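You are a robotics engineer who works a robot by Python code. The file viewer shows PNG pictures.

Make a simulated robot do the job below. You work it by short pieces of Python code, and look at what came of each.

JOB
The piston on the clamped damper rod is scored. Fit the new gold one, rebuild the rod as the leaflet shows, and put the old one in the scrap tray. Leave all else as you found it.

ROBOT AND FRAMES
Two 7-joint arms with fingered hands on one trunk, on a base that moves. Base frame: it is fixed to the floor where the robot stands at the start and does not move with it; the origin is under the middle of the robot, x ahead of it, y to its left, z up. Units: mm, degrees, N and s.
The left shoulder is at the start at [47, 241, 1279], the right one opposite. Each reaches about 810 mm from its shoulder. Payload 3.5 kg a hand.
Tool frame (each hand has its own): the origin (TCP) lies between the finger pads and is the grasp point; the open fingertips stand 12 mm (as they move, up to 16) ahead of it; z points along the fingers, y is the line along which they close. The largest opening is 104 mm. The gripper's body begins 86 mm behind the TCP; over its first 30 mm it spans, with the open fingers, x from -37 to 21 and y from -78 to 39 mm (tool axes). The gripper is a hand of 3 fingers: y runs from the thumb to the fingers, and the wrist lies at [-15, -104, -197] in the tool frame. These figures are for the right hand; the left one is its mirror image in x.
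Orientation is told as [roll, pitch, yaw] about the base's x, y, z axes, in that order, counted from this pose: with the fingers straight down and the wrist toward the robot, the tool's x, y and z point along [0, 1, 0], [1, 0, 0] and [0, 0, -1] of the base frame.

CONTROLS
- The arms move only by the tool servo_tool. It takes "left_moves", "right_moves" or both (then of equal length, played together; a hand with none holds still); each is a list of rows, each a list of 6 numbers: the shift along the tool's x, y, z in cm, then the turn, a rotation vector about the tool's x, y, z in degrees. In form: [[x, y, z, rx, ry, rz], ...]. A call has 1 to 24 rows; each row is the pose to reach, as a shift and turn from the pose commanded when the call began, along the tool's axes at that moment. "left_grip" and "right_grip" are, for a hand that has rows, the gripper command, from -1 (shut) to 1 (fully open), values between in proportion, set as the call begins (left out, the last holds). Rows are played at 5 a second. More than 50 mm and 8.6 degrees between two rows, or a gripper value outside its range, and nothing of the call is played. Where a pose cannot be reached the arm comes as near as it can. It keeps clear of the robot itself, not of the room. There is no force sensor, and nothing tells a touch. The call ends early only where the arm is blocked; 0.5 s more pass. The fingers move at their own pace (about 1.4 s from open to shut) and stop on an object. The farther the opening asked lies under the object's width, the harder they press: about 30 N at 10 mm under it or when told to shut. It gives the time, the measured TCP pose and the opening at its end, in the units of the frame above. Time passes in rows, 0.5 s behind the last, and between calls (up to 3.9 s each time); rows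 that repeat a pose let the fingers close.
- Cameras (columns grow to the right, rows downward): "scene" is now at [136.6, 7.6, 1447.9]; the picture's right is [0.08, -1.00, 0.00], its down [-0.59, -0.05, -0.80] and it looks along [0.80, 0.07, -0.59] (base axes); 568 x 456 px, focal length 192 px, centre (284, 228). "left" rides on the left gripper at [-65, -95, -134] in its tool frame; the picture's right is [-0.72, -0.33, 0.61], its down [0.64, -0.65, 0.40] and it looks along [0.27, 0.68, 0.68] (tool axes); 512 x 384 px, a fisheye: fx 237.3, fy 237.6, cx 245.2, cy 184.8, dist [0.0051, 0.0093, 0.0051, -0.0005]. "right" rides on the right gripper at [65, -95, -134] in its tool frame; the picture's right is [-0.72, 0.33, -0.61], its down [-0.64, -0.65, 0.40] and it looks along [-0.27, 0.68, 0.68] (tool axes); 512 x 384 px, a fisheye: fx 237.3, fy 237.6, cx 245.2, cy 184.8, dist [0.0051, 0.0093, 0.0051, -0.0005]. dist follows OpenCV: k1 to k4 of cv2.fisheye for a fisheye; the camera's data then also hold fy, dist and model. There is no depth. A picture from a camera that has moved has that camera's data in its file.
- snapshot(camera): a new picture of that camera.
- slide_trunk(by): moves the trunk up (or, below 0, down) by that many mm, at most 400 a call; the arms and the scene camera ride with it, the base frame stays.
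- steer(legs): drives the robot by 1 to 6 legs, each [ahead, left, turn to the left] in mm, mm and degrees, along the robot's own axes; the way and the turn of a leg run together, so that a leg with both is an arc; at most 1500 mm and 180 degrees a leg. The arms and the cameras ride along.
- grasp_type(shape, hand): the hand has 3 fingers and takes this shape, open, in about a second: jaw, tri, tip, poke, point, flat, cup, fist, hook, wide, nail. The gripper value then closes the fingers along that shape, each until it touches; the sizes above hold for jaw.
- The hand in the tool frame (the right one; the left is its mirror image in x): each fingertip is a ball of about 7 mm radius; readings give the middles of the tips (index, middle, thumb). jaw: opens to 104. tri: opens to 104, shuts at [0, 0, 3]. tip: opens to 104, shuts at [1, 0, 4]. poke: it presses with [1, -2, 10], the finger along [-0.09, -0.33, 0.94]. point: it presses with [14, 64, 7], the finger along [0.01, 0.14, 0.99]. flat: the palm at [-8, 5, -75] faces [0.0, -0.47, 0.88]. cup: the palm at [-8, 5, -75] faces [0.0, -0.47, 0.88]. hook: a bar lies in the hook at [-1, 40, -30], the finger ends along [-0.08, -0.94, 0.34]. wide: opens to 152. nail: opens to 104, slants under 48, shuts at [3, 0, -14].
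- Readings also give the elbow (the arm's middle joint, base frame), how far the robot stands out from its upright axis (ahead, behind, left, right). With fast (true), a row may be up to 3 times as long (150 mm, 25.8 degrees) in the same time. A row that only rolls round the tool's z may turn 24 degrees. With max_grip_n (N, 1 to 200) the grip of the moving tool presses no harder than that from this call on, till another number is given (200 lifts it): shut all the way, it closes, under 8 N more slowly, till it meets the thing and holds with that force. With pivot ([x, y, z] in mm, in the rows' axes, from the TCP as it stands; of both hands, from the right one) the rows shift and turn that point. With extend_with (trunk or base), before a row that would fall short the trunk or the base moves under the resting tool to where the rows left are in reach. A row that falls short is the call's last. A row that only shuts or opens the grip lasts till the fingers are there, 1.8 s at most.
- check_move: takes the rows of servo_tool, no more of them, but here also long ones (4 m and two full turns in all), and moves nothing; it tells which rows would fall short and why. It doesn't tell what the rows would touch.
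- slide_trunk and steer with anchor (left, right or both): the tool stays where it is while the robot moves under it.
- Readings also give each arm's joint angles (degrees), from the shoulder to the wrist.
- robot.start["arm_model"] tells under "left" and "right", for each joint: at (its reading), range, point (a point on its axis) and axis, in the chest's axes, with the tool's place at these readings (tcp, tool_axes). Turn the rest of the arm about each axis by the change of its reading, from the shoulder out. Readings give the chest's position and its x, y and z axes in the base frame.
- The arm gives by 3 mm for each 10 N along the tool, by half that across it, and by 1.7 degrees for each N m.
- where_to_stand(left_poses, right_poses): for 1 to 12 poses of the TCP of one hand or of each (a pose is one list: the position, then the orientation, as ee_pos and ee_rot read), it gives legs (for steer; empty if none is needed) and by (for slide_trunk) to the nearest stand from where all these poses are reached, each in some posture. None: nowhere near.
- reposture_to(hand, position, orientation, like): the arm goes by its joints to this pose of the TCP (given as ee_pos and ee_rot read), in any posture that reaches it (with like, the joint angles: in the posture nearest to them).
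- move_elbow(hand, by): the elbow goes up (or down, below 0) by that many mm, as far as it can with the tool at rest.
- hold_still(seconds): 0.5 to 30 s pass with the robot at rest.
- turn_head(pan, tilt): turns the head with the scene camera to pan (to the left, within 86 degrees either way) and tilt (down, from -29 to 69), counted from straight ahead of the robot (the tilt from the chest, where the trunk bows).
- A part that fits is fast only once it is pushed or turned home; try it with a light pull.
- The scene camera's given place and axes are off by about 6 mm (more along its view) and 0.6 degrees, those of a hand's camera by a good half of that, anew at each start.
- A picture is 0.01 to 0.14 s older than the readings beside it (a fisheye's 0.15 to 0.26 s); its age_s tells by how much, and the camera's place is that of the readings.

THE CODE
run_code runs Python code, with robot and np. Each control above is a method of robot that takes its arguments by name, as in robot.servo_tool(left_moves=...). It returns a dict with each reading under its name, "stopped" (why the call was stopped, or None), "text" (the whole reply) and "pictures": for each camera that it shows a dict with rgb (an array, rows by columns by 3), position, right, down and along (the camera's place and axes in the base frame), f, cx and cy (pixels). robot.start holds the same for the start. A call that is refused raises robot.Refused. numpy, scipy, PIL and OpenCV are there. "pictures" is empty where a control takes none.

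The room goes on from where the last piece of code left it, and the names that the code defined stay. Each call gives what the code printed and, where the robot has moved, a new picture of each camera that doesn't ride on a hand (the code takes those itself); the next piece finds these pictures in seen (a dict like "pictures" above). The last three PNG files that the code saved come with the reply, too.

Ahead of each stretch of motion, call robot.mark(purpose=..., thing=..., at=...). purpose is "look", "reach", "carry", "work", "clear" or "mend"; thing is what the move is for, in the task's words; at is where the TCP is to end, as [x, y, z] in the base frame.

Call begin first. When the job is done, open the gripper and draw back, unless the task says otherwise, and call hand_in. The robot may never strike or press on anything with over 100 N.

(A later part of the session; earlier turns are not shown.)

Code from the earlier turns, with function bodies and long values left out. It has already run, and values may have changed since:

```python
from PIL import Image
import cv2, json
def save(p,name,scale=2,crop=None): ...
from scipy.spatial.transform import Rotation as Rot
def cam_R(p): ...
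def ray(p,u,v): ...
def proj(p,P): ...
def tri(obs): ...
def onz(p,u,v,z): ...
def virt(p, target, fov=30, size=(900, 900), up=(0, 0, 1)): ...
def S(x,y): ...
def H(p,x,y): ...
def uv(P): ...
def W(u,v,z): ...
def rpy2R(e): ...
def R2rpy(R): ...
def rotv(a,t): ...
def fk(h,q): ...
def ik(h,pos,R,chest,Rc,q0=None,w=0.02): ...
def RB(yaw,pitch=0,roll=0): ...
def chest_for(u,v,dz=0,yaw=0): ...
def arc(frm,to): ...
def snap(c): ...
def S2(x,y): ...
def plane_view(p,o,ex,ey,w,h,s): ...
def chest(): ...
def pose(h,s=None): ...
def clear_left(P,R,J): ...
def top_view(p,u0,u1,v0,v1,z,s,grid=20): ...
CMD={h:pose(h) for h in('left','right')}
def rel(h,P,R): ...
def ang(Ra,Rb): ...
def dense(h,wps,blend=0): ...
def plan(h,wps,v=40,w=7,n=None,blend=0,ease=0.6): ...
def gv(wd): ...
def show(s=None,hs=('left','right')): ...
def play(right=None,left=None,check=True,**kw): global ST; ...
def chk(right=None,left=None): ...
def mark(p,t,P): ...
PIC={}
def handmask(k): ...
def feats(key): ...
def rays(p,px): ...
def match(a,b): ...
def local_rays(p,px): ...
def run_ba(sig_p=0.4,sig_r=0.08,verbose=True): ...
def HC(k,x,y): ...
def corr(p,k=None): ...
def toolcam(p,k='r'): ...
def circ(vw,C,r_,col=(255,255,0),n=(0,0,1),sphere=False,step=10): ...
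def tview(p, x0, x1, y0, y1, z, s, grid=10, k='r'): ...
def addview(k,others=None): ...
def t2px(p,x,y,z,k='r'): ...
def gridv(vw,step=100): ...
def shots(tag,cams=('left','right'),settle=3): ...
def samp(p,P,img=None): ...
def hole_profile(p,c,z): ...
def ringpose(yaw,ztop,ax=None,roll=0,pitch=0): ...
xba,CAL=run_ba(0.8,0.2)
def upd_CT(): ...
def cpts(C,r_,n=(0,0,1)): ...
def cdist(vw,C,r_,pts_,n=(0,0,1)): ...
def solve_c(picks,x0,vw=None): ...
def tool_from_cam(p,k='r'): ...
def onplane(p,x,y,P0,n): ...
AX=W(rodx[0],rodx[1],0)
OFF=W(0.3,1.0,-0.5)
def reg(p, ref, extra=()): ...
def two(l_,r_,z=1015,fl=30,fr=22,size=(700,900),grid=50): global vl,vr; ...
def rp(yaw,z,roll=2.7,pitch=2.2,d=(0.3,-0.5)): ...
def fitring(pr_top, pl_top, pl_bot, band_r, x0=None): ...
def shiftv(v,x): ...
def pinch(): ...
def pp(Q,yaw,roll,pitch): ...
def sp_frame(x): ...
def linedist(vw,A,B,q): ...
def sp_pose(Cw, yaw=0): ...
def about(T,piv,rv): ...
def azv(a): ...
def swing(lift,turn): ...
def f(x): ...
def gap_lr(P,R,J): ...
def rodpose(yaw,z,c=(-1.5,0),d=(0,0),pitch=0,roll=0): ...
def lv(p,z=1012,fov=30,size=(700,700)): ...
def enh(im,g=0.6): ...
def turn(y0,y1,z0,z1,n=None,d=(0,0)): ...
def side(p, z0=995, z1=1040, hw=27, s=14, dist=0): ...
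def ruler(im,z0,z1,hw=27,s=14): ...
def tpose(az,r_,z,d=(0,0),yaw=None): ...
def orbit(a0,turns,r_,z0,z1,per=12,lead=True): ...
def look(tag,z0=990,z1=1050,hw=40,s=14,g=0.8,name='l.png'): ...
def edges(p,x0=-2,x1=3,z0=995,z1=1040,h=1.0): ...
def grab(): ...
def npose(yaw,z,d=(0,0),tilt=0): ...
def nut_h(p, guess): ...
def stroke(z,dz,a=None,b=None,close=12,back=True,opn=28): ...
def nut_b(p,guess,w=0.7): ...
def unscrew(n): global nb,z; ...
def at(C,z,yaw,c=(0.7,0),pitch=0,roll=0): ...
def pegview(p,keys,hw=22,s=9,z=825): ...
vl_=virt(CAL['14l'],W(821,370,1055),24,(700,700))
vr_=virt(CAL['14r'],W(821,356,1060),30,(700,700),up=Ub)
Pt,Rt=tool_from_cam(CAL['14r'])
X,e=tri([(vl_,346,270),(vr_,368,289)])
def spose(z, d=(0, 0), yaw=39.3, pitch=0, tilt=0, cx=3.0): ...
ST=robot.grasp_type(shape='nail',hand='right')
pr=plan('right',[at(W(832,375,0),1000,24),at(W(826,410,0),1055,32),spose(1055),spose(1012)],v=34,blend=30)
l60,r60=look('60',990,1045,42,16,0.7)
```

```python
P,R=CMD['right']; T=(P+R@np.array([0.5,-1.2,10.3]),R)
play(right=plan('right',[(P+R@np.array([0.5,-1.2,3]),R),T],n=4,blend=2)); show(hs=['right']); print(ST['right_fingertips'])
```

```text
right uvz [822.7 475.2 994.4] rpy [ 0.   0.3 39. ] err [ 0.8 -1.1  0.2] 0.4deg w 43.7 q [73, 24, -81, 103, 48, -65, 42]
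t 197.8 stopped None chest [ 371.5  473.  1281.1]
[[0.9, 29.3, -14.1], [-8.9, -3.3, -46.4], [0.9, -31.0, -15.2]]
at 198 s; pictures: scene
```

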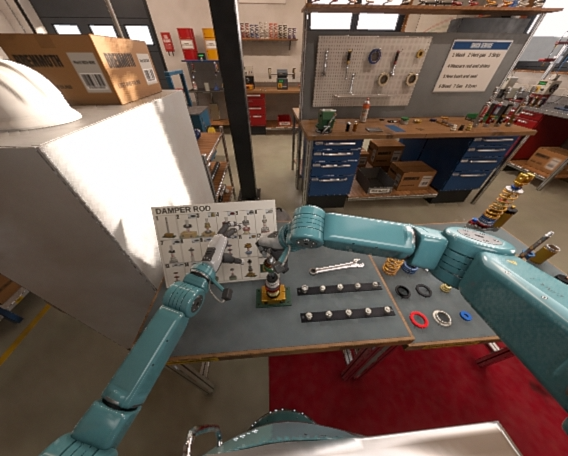

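```python
l61,r61=look('61',985,1030,38,18,0.7)
Image.fromarray(enh(tview(r61,-35,40,-45,40,-7.5,11,5),0.7)).save('r.png')
```

```text
at 198 s; pictures: l.png, r.png
```

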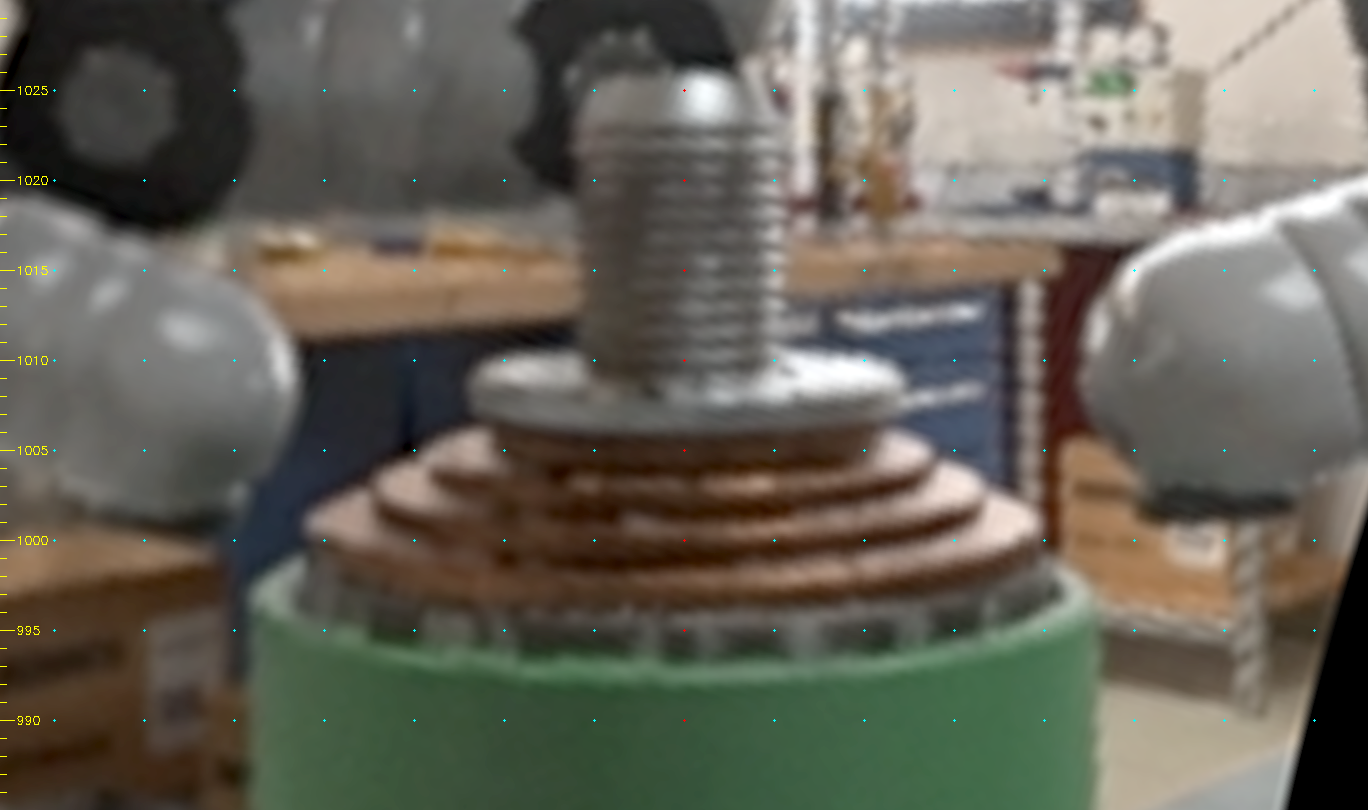

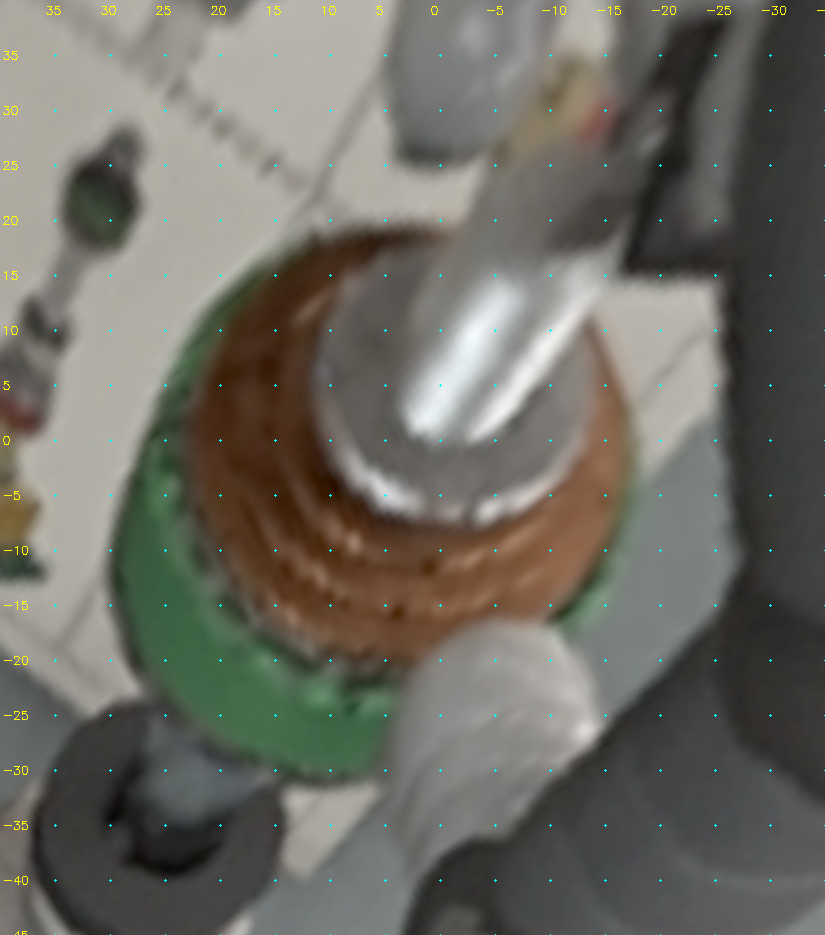

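```python
P,R=CMD['right']; T=(P+R@np.array([0.2,0,1.0]),R)
play(right=[T])
play(right=[T],right_grip=gv(29),max_grip_n=5); show(hs=['right']); print(ST['right_fingertips'])
```

```text
right uvz [821.9 475.1 994.5] rpy [ 0.1  0.2 39. ] err [ 0.1 -1.4  1.3] 0.4deg w 33.6 q [73, 24, -81, 103, 48, -65, 42]
t 199.3 stopped None chest [ 371.6  472.9 1281.1]
[[2.2, 23.3, -14.8], [-8.4, -4.0, -51.2], [2.5, -25.0, -14.6]]
at 199 s; pictures: scene
```

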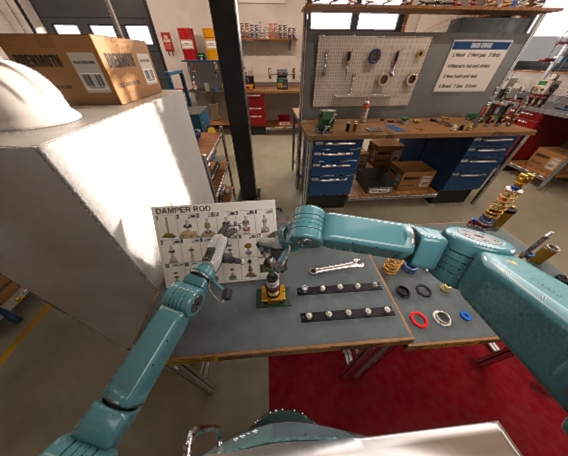

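```python
l62,r62=look('62',985,1030,38,18,0.7)
Image.fromarray(enh(tview(r62,-35,40,-45,40,-7.5,11,5),0.7)).save('r.png')
```

```text
at 199 s; pictures: l.png, r.png
```

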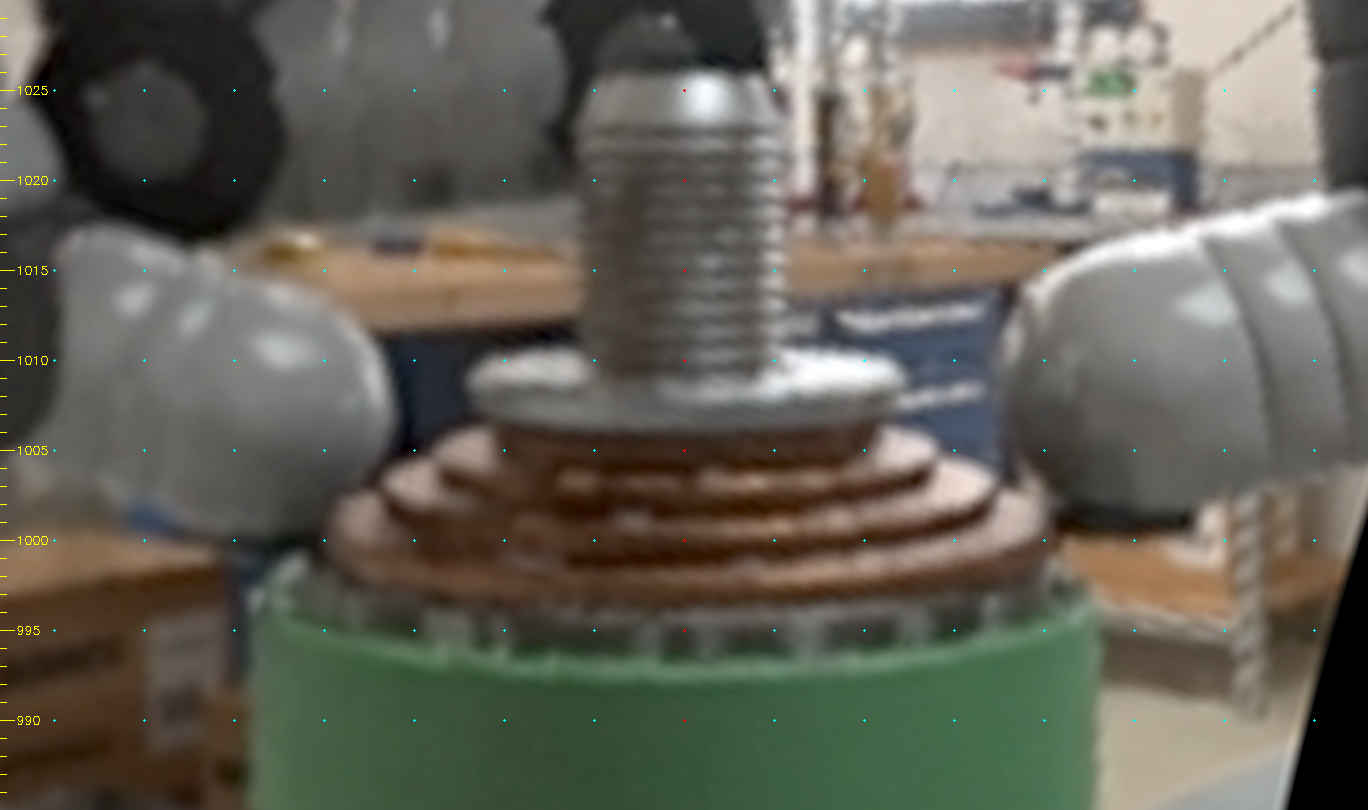

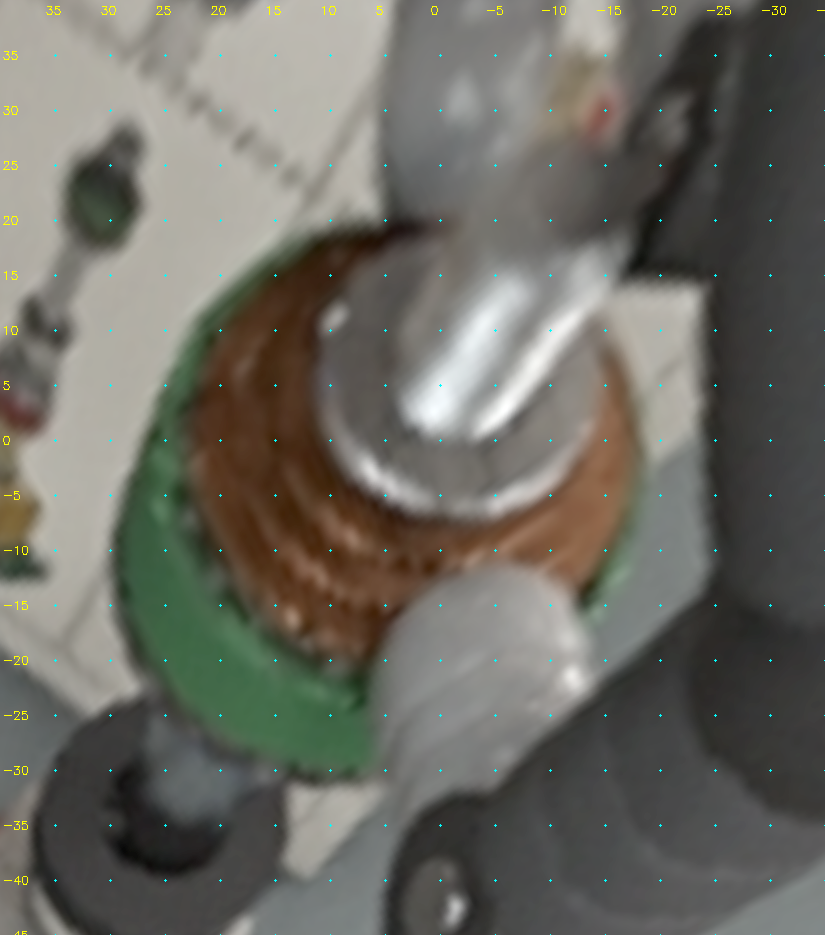

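```python
P,R=CMD['right']; SHG=(P,R)
mark('carry','shim stack and washer',P+[0,0,35])
play(right=[(P+[0,0,h],R) for h in(0.7,1.8,3.2,4.5)]); show(hs=['right']); print(ST['right_fingertips'])
```

```text
right uvz [821.7 477.3 996.8] rpy [ 0.   0.3 39. ] err [-0.   0.8 -0.9] 0.4deg w 33.0 q [74, 24, -81, 103, 48, -66, 42]
t 200.6 stopped None chest [ 371.7  472.8 1281.1]
[[2.2, 23.3, -14.8], [-8.8, -2.6, -57.2], [1.0, -25.1, -15.0]]
at 201 s; pictures: scene
```

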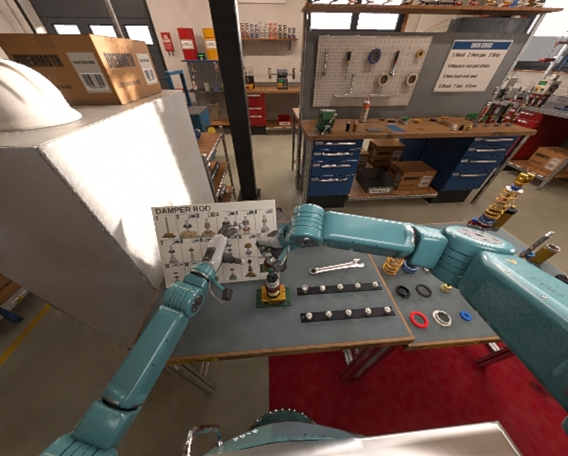

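```python
l63,r63=look('63',985,1030,38,18,0.7)
```

```text
at 201 s; pictures: l.png
```

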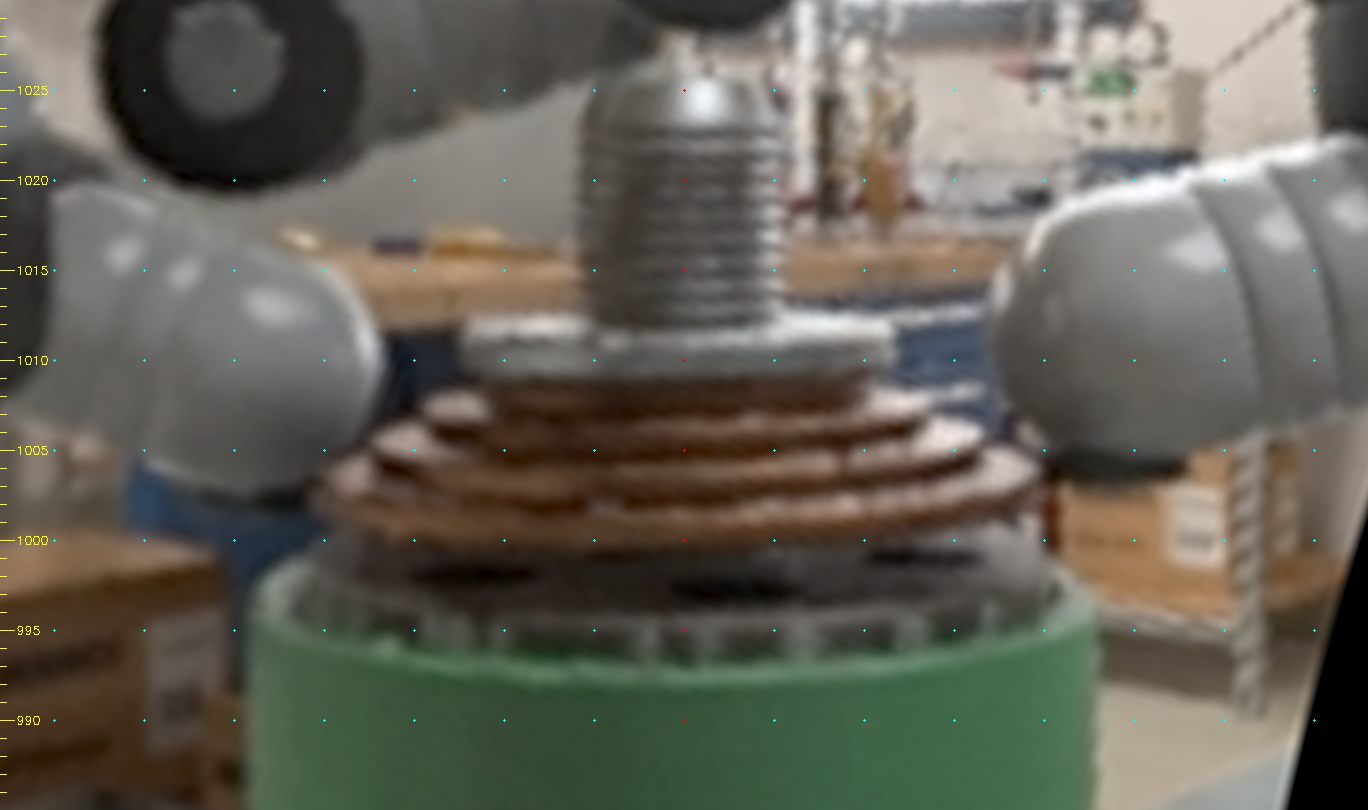

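```python
P,R=CMD['right']; R2_=RB(39.3,1.0); piv=P+R@np.array([2,-1,-7.5])
def shp(dz,R_=R2_,d=(0,0)): return (piv+W(d[0],d[1],dz)-R_@np.array([2,-1,-7.5]),R_)
play(right=plan('right',[shp(16)],n=7)); show(hs=['right']); print(ST['right_fingertips'])
```

```text
right uvz [ 821.6  476.1 1012.9] rpy [-0.1  1.  39.1] err [-0.  -0.3 -0.8] 0.2deg w 30.1 q [75, 24, -80, 104, 51, -68, 41]
t 202.3 stopped None chest [ 371.4  473.  1281.1]
[[2.2, 22.0, -14.2], [-9.4, -4.6, -47.3], [2.3, -22.8, -15.1]]
at 202 s; pictures: scene
```

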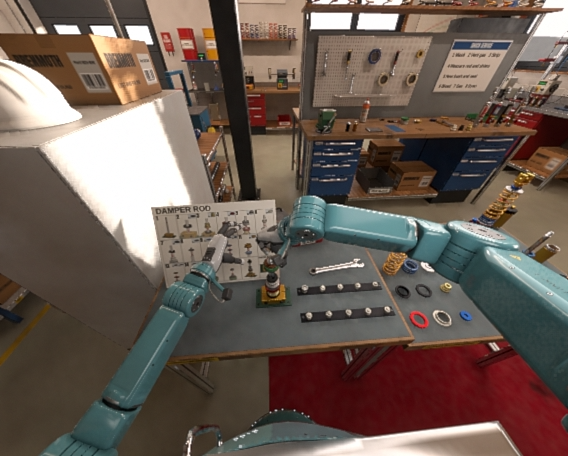

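```python
l64,r64=look('64',995,1040,38,18,0.7)
Image.fromarray(enh(tview(r64,-35,40,-45,40,-7.5,11,5),0.7)).save('r.png')
```

```text
at 202 s; pictures: l.png, r.png
```

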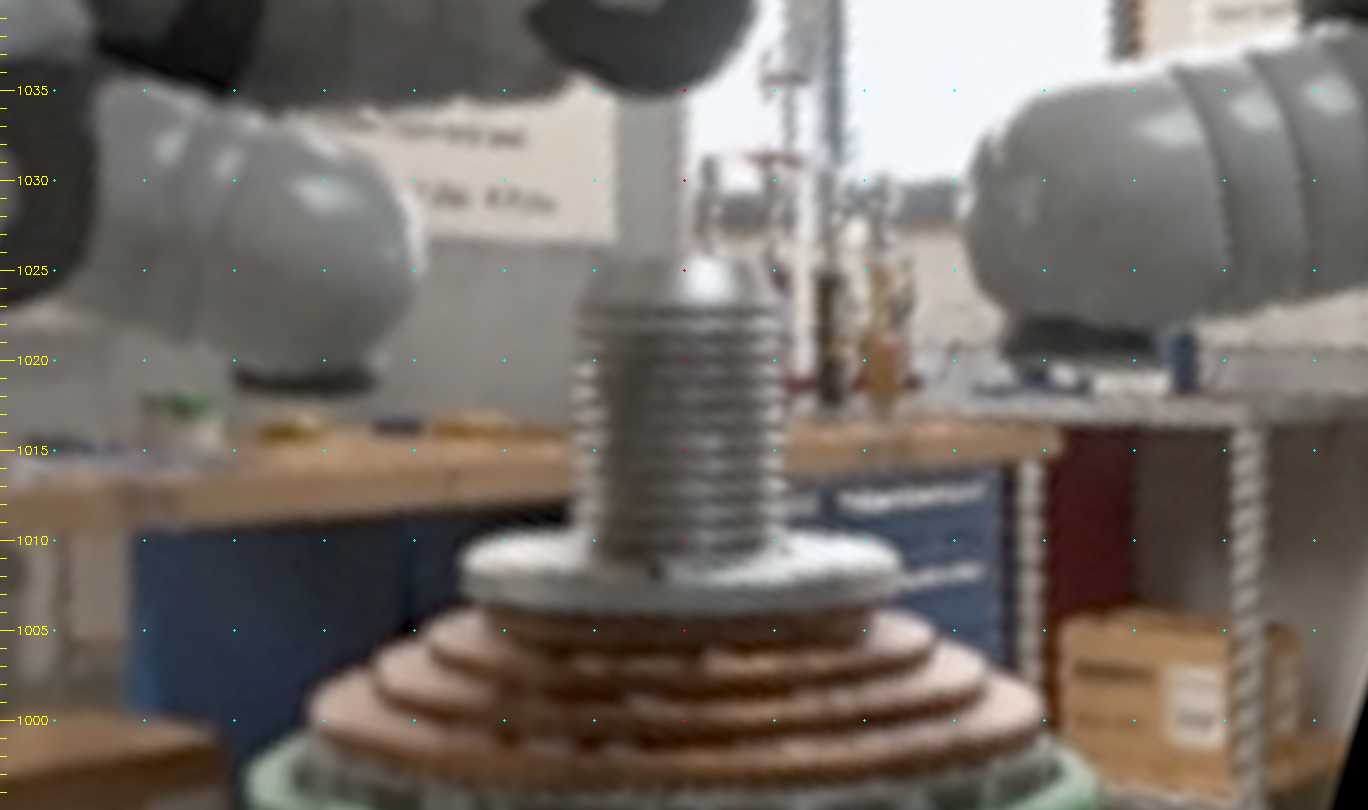

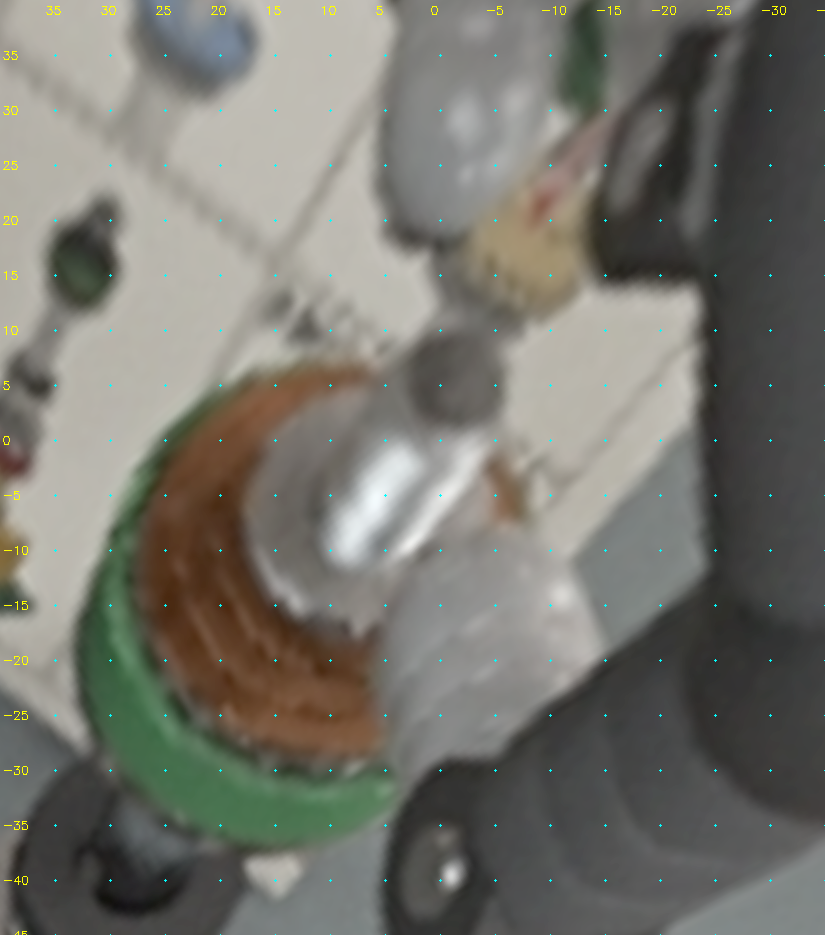

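```python
import inspect
l,r=look('ctx',975,1035,40,12,5)
print(CMD['right'], SHG)
```

```text
(array([ 949.8,   -1.5, 1013.7]), array([[-0.2,  1. , -0. ],
       [ 1. ,  0.2, -0. ],
       [ 0. , -0. , -1. ]])) (array([949.9,  -1.5, 993.2]), array([[-0.2,  1. ,  0. ],
       [ 1. ,  0.2,  0. ],
       [ 0. ,  0. , -1. ]]))
at 202 s; pictures: l.png
```

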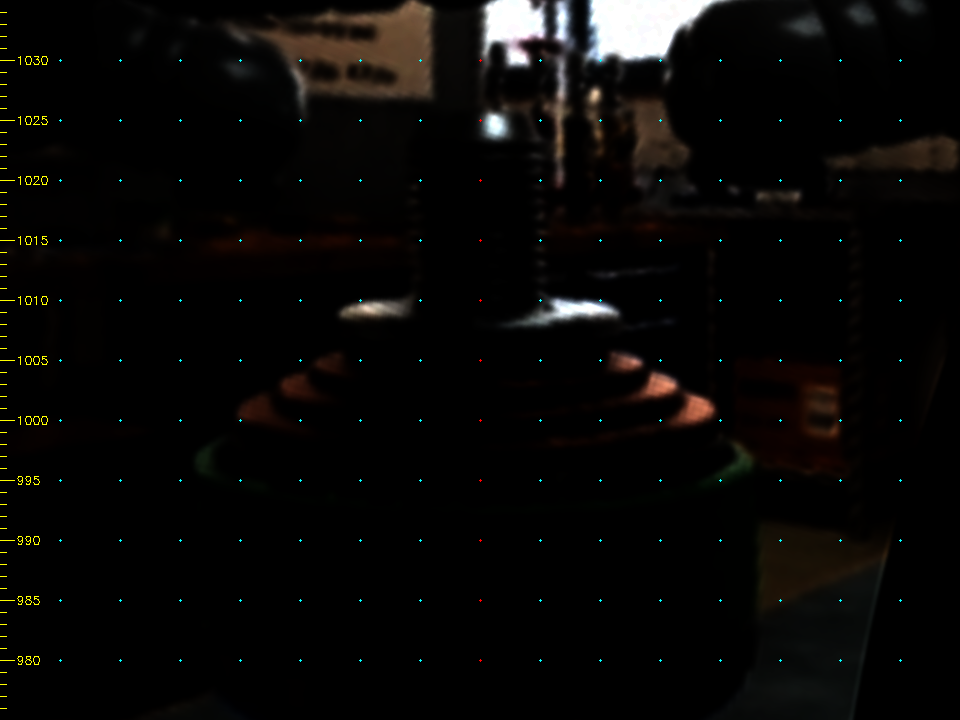

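```python
l,r=look('ctx',975,1045,40,12,0.6)
s=snap('scene')
Image.fromarray(np.vstack([cv2.resize(enh(l['rgb'],0.7),None,fx=2,fy=2,interpolation=cv2.INTER_CUBIC),cv2.resize(enh(r['rgb'],0.7),None,fx=2,fy=2,interpolation=cv2.INTER_CUBIC)])).save('lr.png')
Image.fromarray(cv2.resize(s['rgb'],None,fx=2,fy=2,interpolation=cv2.INTER_CUBIC)).save('s.png')
print(ST['text'])
print(OFF)
```

```text
clock: 202.3
left_ee_pos: [1073.2, 40.4, 997.3]
left_ee_rot: [-31.7, -48.9, -27.7]
left_gripper_width: 103.7
left_shape: jaw
left_fingertips: [[-5.9, 57.2, 2.8], [11.3, 59.2, 4.2], [-0.2, -59.7, 2.4]]
left_joint angles: [11.5, 15.5, -20.7, 101.0, 12.4, -11.5, 25.1]
left_elbow: [787.4, 450.0, 990.8]
right_ee_pos: [949.6, -1.8, 1012.9]
right_ee_rot: [-0.1, 1.0, 8.9]
right_gripper_width: 30.1
right_shape: nail
right_fingertips: [[2.2, 22.0, -14.2], [-9.4, -4.6, -47.3], [2.3, -22.8, -15.1]]
right_joint angles: [75.4, 24.0, -80.0, 103.5, 50.6, -67.9, 41.4]
right_elbow: [641.8, -217.7, 1192.3]
right joints allow a turn about the tool's z of: [140.0, -120.0]
trunk travel left (down, up): [-375.0, 379.0]
robot x, y, heading: [535.4, 233.7, -30.2]
stands out: [620.0, 240.0, 377.0, 397.0]
chest position: [558.9, 222.0, 1281.1]
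chest axes: [[0.8619, -0.5015, -0.0749], [0.503, 0.8643, 0.0], [0.0648, -0.0377, 0.9972]]
head pan, tilt: [-5.1, 42.0]
[ 0.8  0.7 -0.5]
at 202 s; pictures: l.png, lr.png, s.png
```

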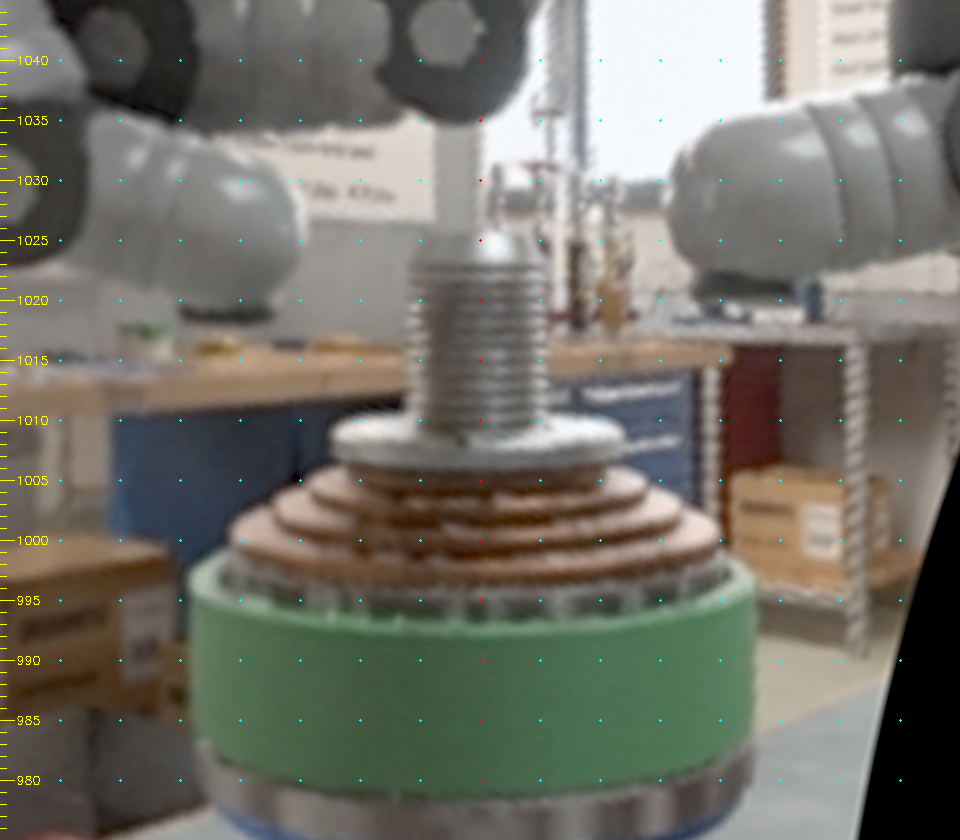

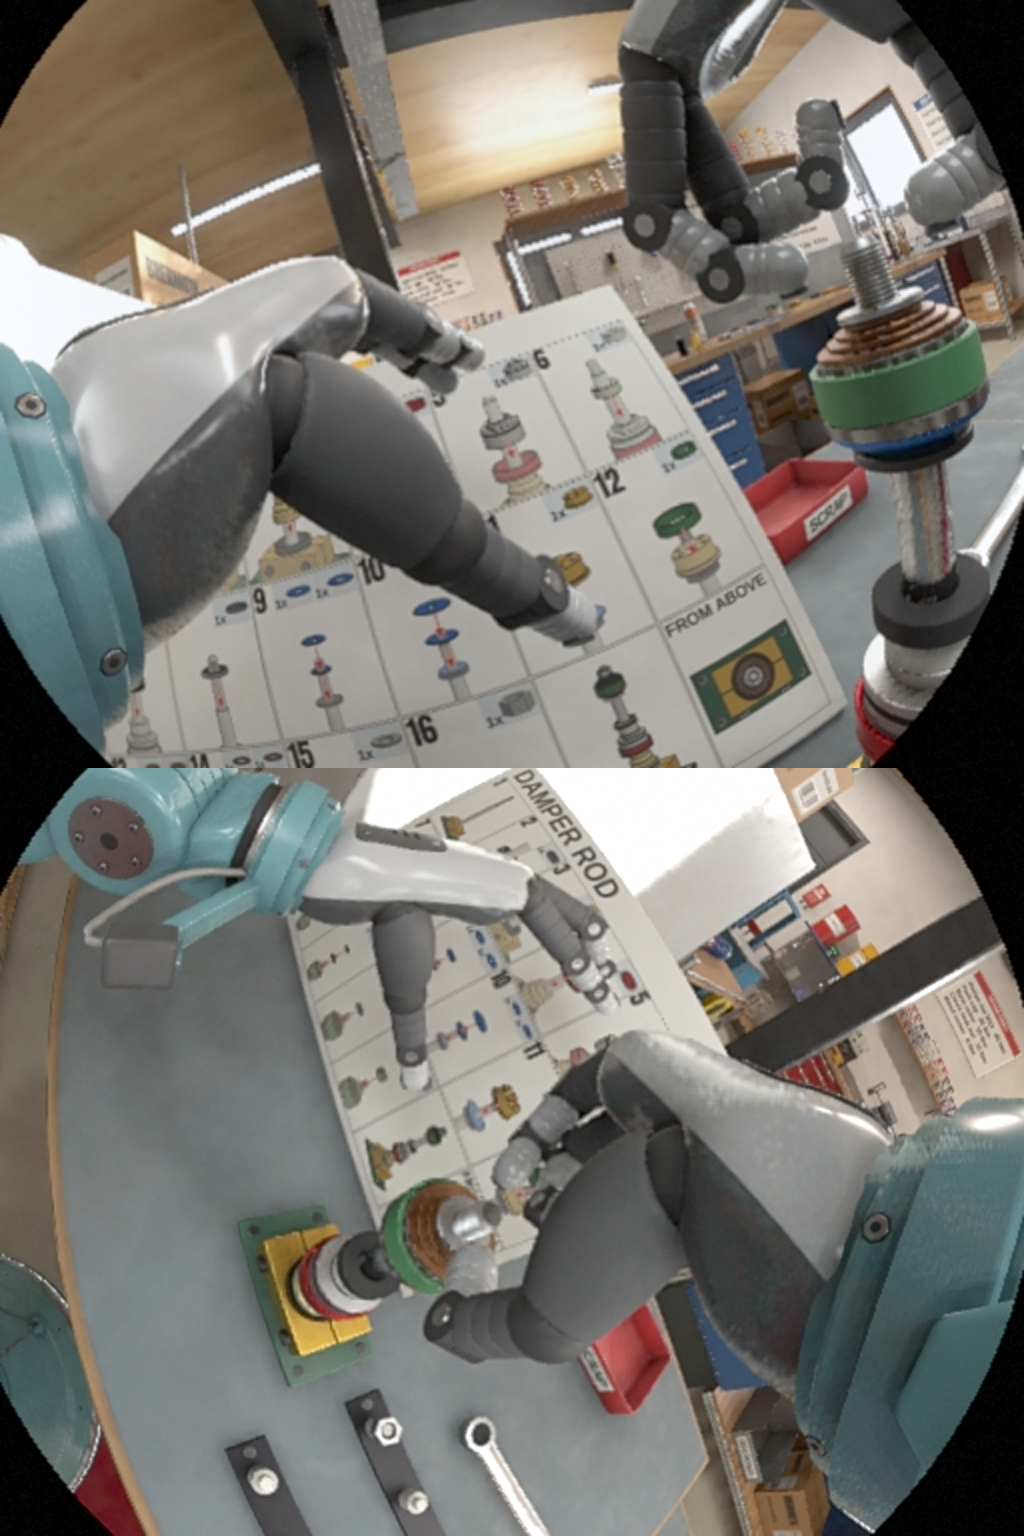

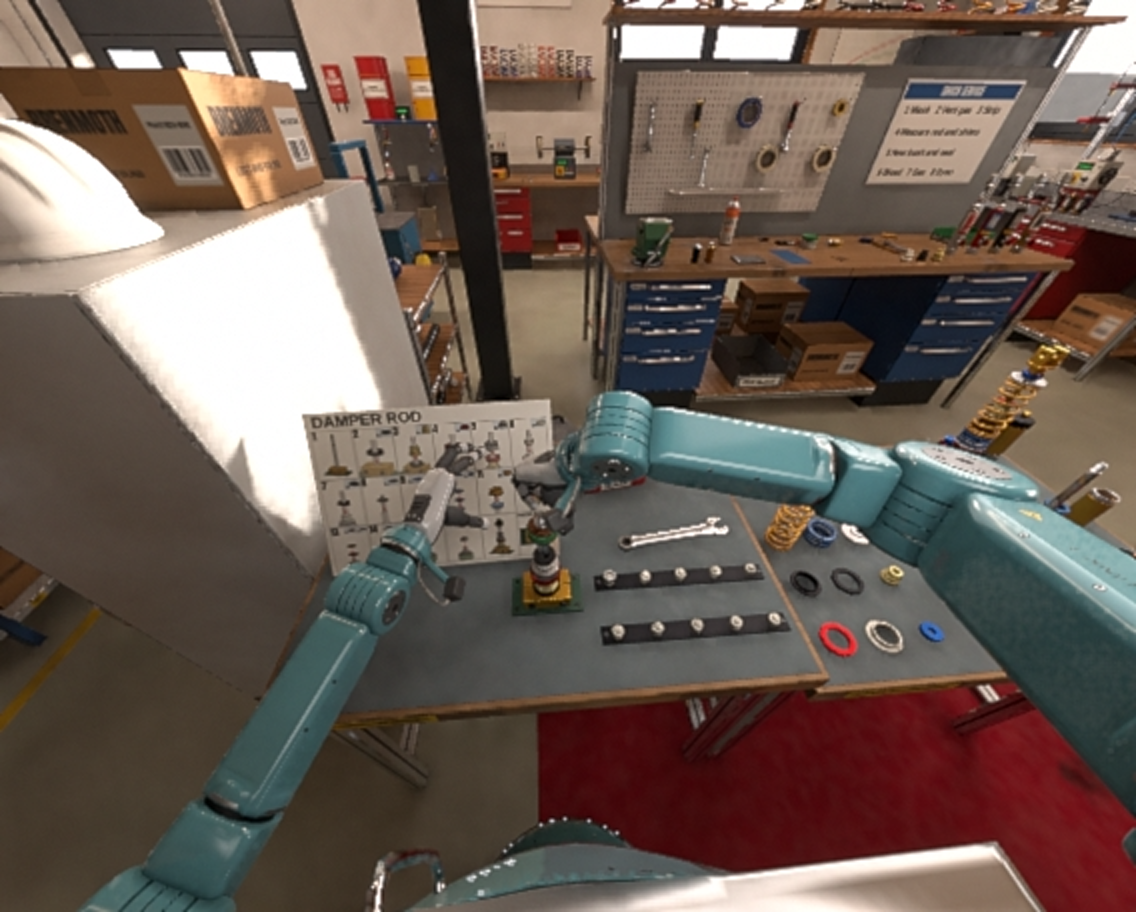

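```python
ks=list(PIC.keys()); print(ks[-24:])
for k in ks[-24:]:
    if k.endswith('l'):
        st=PIC[k]['st']; print(k,st['clock'],uv(np.array(st['right_ee_pos'])),st['right_gripper_width'],st['right_shape'],st['right_fingertips'])
```

```text
['53r', '54l', '54r', '55l', '55r', '56l', '56r', '57l', '57r', '58l', '58r', '59r', '60l', '60r', '61l', '61r', '62l', '62r', '63l', '63r', '64l', '64r', 'ctxl', 'ctxr']
54l 148.9 [ 821.6  475.8 1019.9] 28.1 tip [[0.1, 21.1, 4.1], [-9.3, -3.6, -47.5], [-0.2, -21.7, 2.4]]
55l 182.7 [ 820.8  477.5 1024.4] 28.8 tip [[0.2, 21.8, 3.8], [-9.7, -3.7, -47.7], [0.3, -22.3, 3.0]]
56l 183.8 [ 820.5  477.8 1022.4] 19.9 tip [[0.7, 14.0, 2.7], [-9.6, -3.2, -50.2], [-0.1, -14.0, 2.1]]
57l 184.9 [ 820.6  478.1 1028.5] 19.4 tip [[1.1, 13.4, 2.1], [-9.3, -2.7, -58.7], [-0.1, -14.0, 2.1]]
58l 188.5 [836.5 363.6 855.1] 19.4 tip [[1.1, 13.4, 2.1], [-9.3, -2.7, -58.7], [-0.1, -14.0, 2.1]]
60l 196.5 [ 824.3  475.9 1003.6] 43.7 nail [[0.9, 29.3, -14.1], [-8.9, -3.3, -46.4], [0.9, -31.0, -15.2]]
61l 197.8 [822.7 475.2 994.4] 43.7 nail [[0.9, 29.3, -14.1], [-8.9, -3.3, -46.4], [0.9, -31.0, -15.2]]
62l 199.3 [821.9 475.1 994.5] 33.6 nail [[2.2, 23.3, -14.8], [-8.4, -4.0, -51.2], [2.5, -25.0, -14.6]]
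63l 200.6 [821.7 477.3 996.8] 33.0 nail [[2.2, 23.3, -14.8], [-8.8, -2.6, -57.2], [1.0, -25.1, -15.0]]
64l 202.3 [ 821.6  476.1 1012.9] 30.1 nail [[2.2, 22.0, -14.2], [-9.4, -4.6, -47.3], [2.3, -22.8, -15.1]]
ctxl 202.3 [ 821.6  476.1 1012.9] 30.1 nail [[2.2, 22.0, -14.2], [-9.4, -4.6, -47.3], [2.3, -22.8, -15.1]]
at 202 s; pictures: none, as the robot has not moved
```

```python
for k,n in(('61l','a.png'),('62l','b.png'),('63l','c.png')):
    Image.fromarray(ruler(enh(side(PIC[k],988,1022,34,20),0.7),988,1022,34,20)).save(n)
```

```text
at 202 s; pictures: a.png, b.png, c.png
```

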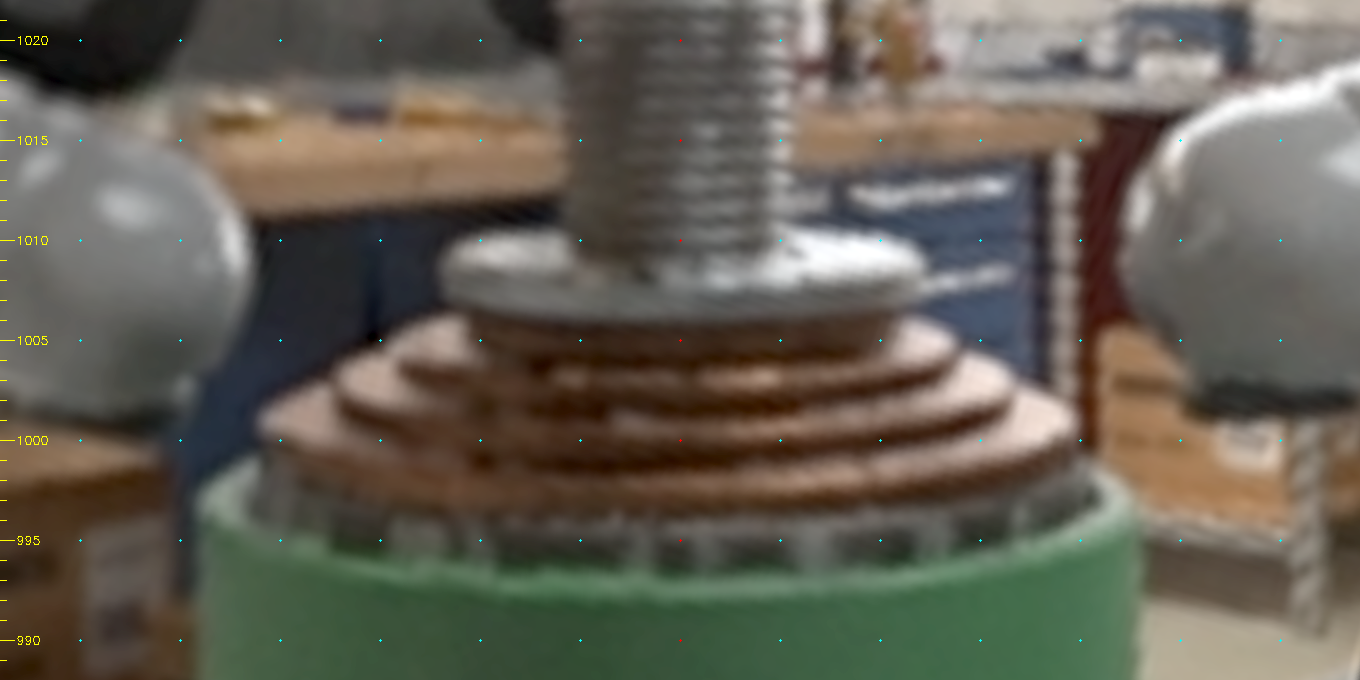

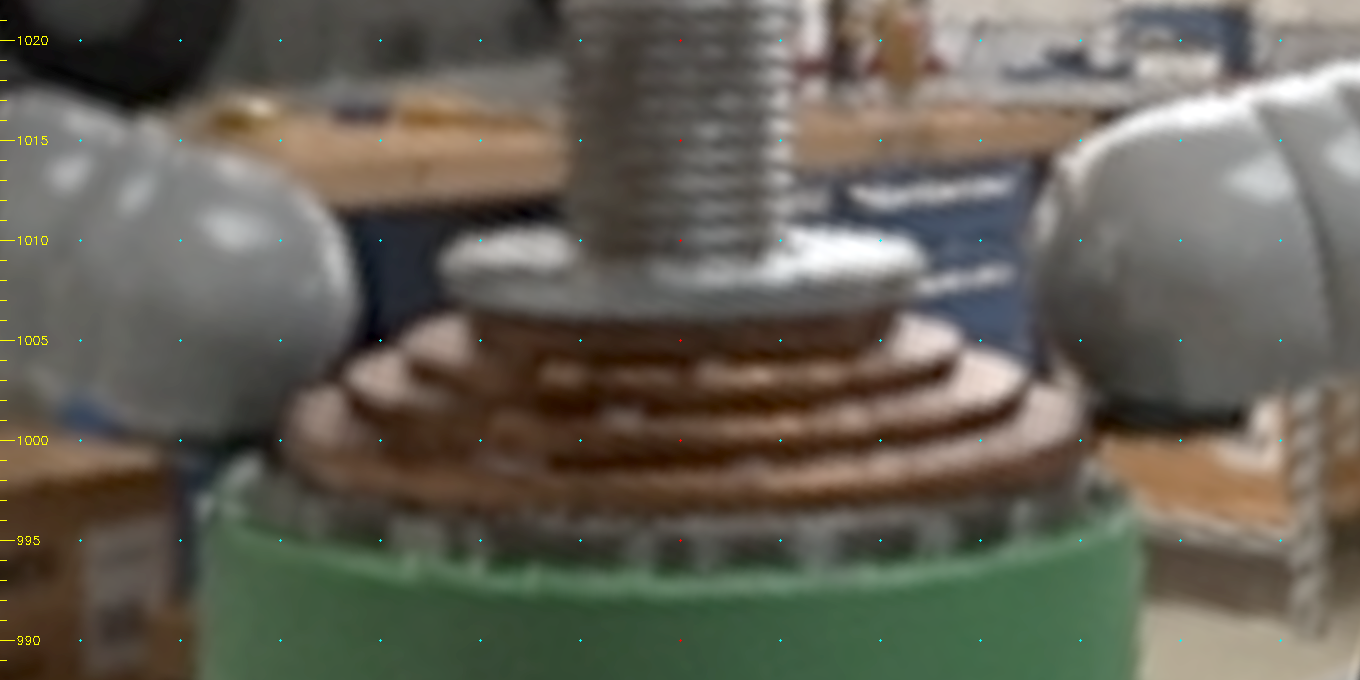

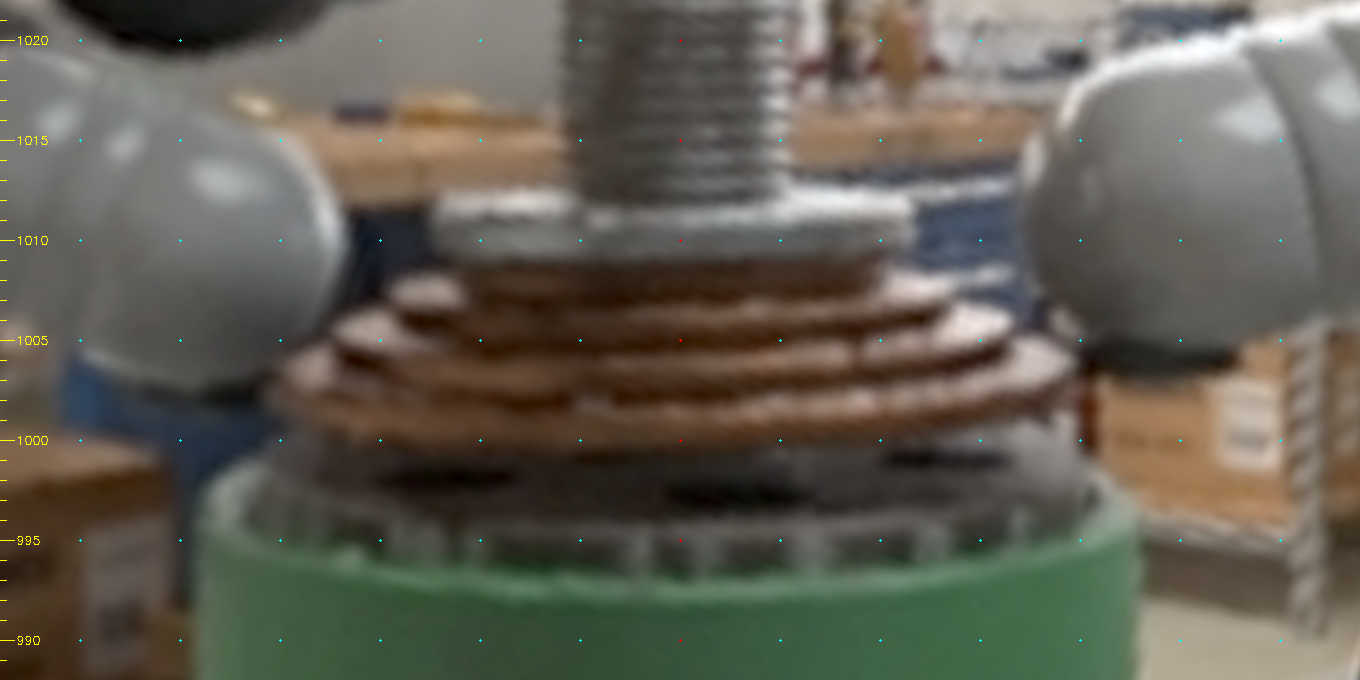

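```python
d0=uv(SHG[0]-spose(1000.7)[0]); print(d0)
yv=azv(39.3)
dd=np.array(d0[:2])+0.3*uv(yv)[:2]
T=spose(999.9,d=dd,pitch=-1.2)
mark('mend','copper shims and washer',T[0])
p=plan('right',[T],n=5)
play(right=p,right_grip=gv(40))
show(hs=['right']); print(ST['right_fingertips'])
```

```text
[-1.4 -0.2  0. ]
right uvz [822.9 474.9 993.8] rpy [ 0.3 -1.1 39.1] err [ 0.8 -1.9  1.4] 0.4deg w 40.4 q [72, 25, -81, 104, 46, -64, 42]
t 203.8 stopped None chest [ 371.4  472.9 1281.1]
[[0.9, 26.5, -13.7], [-9.4, -4.6, -47.3], [2.6, -28.5, -15.3]]
at 204 s; pictures: scene
```

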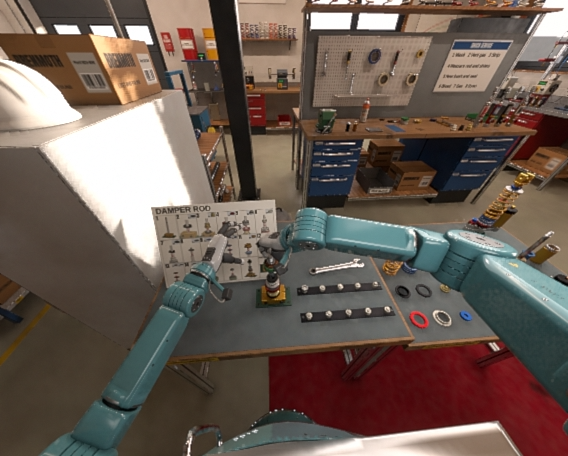

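```python
l,r=look('65',988,1022,34,20,0.7)
Image.fromarray(tview(r,-35,35,-40,40,-7.5,12,5)).save('r.png')
```

```text
at 204 s; pictures: l.png, r.png
```

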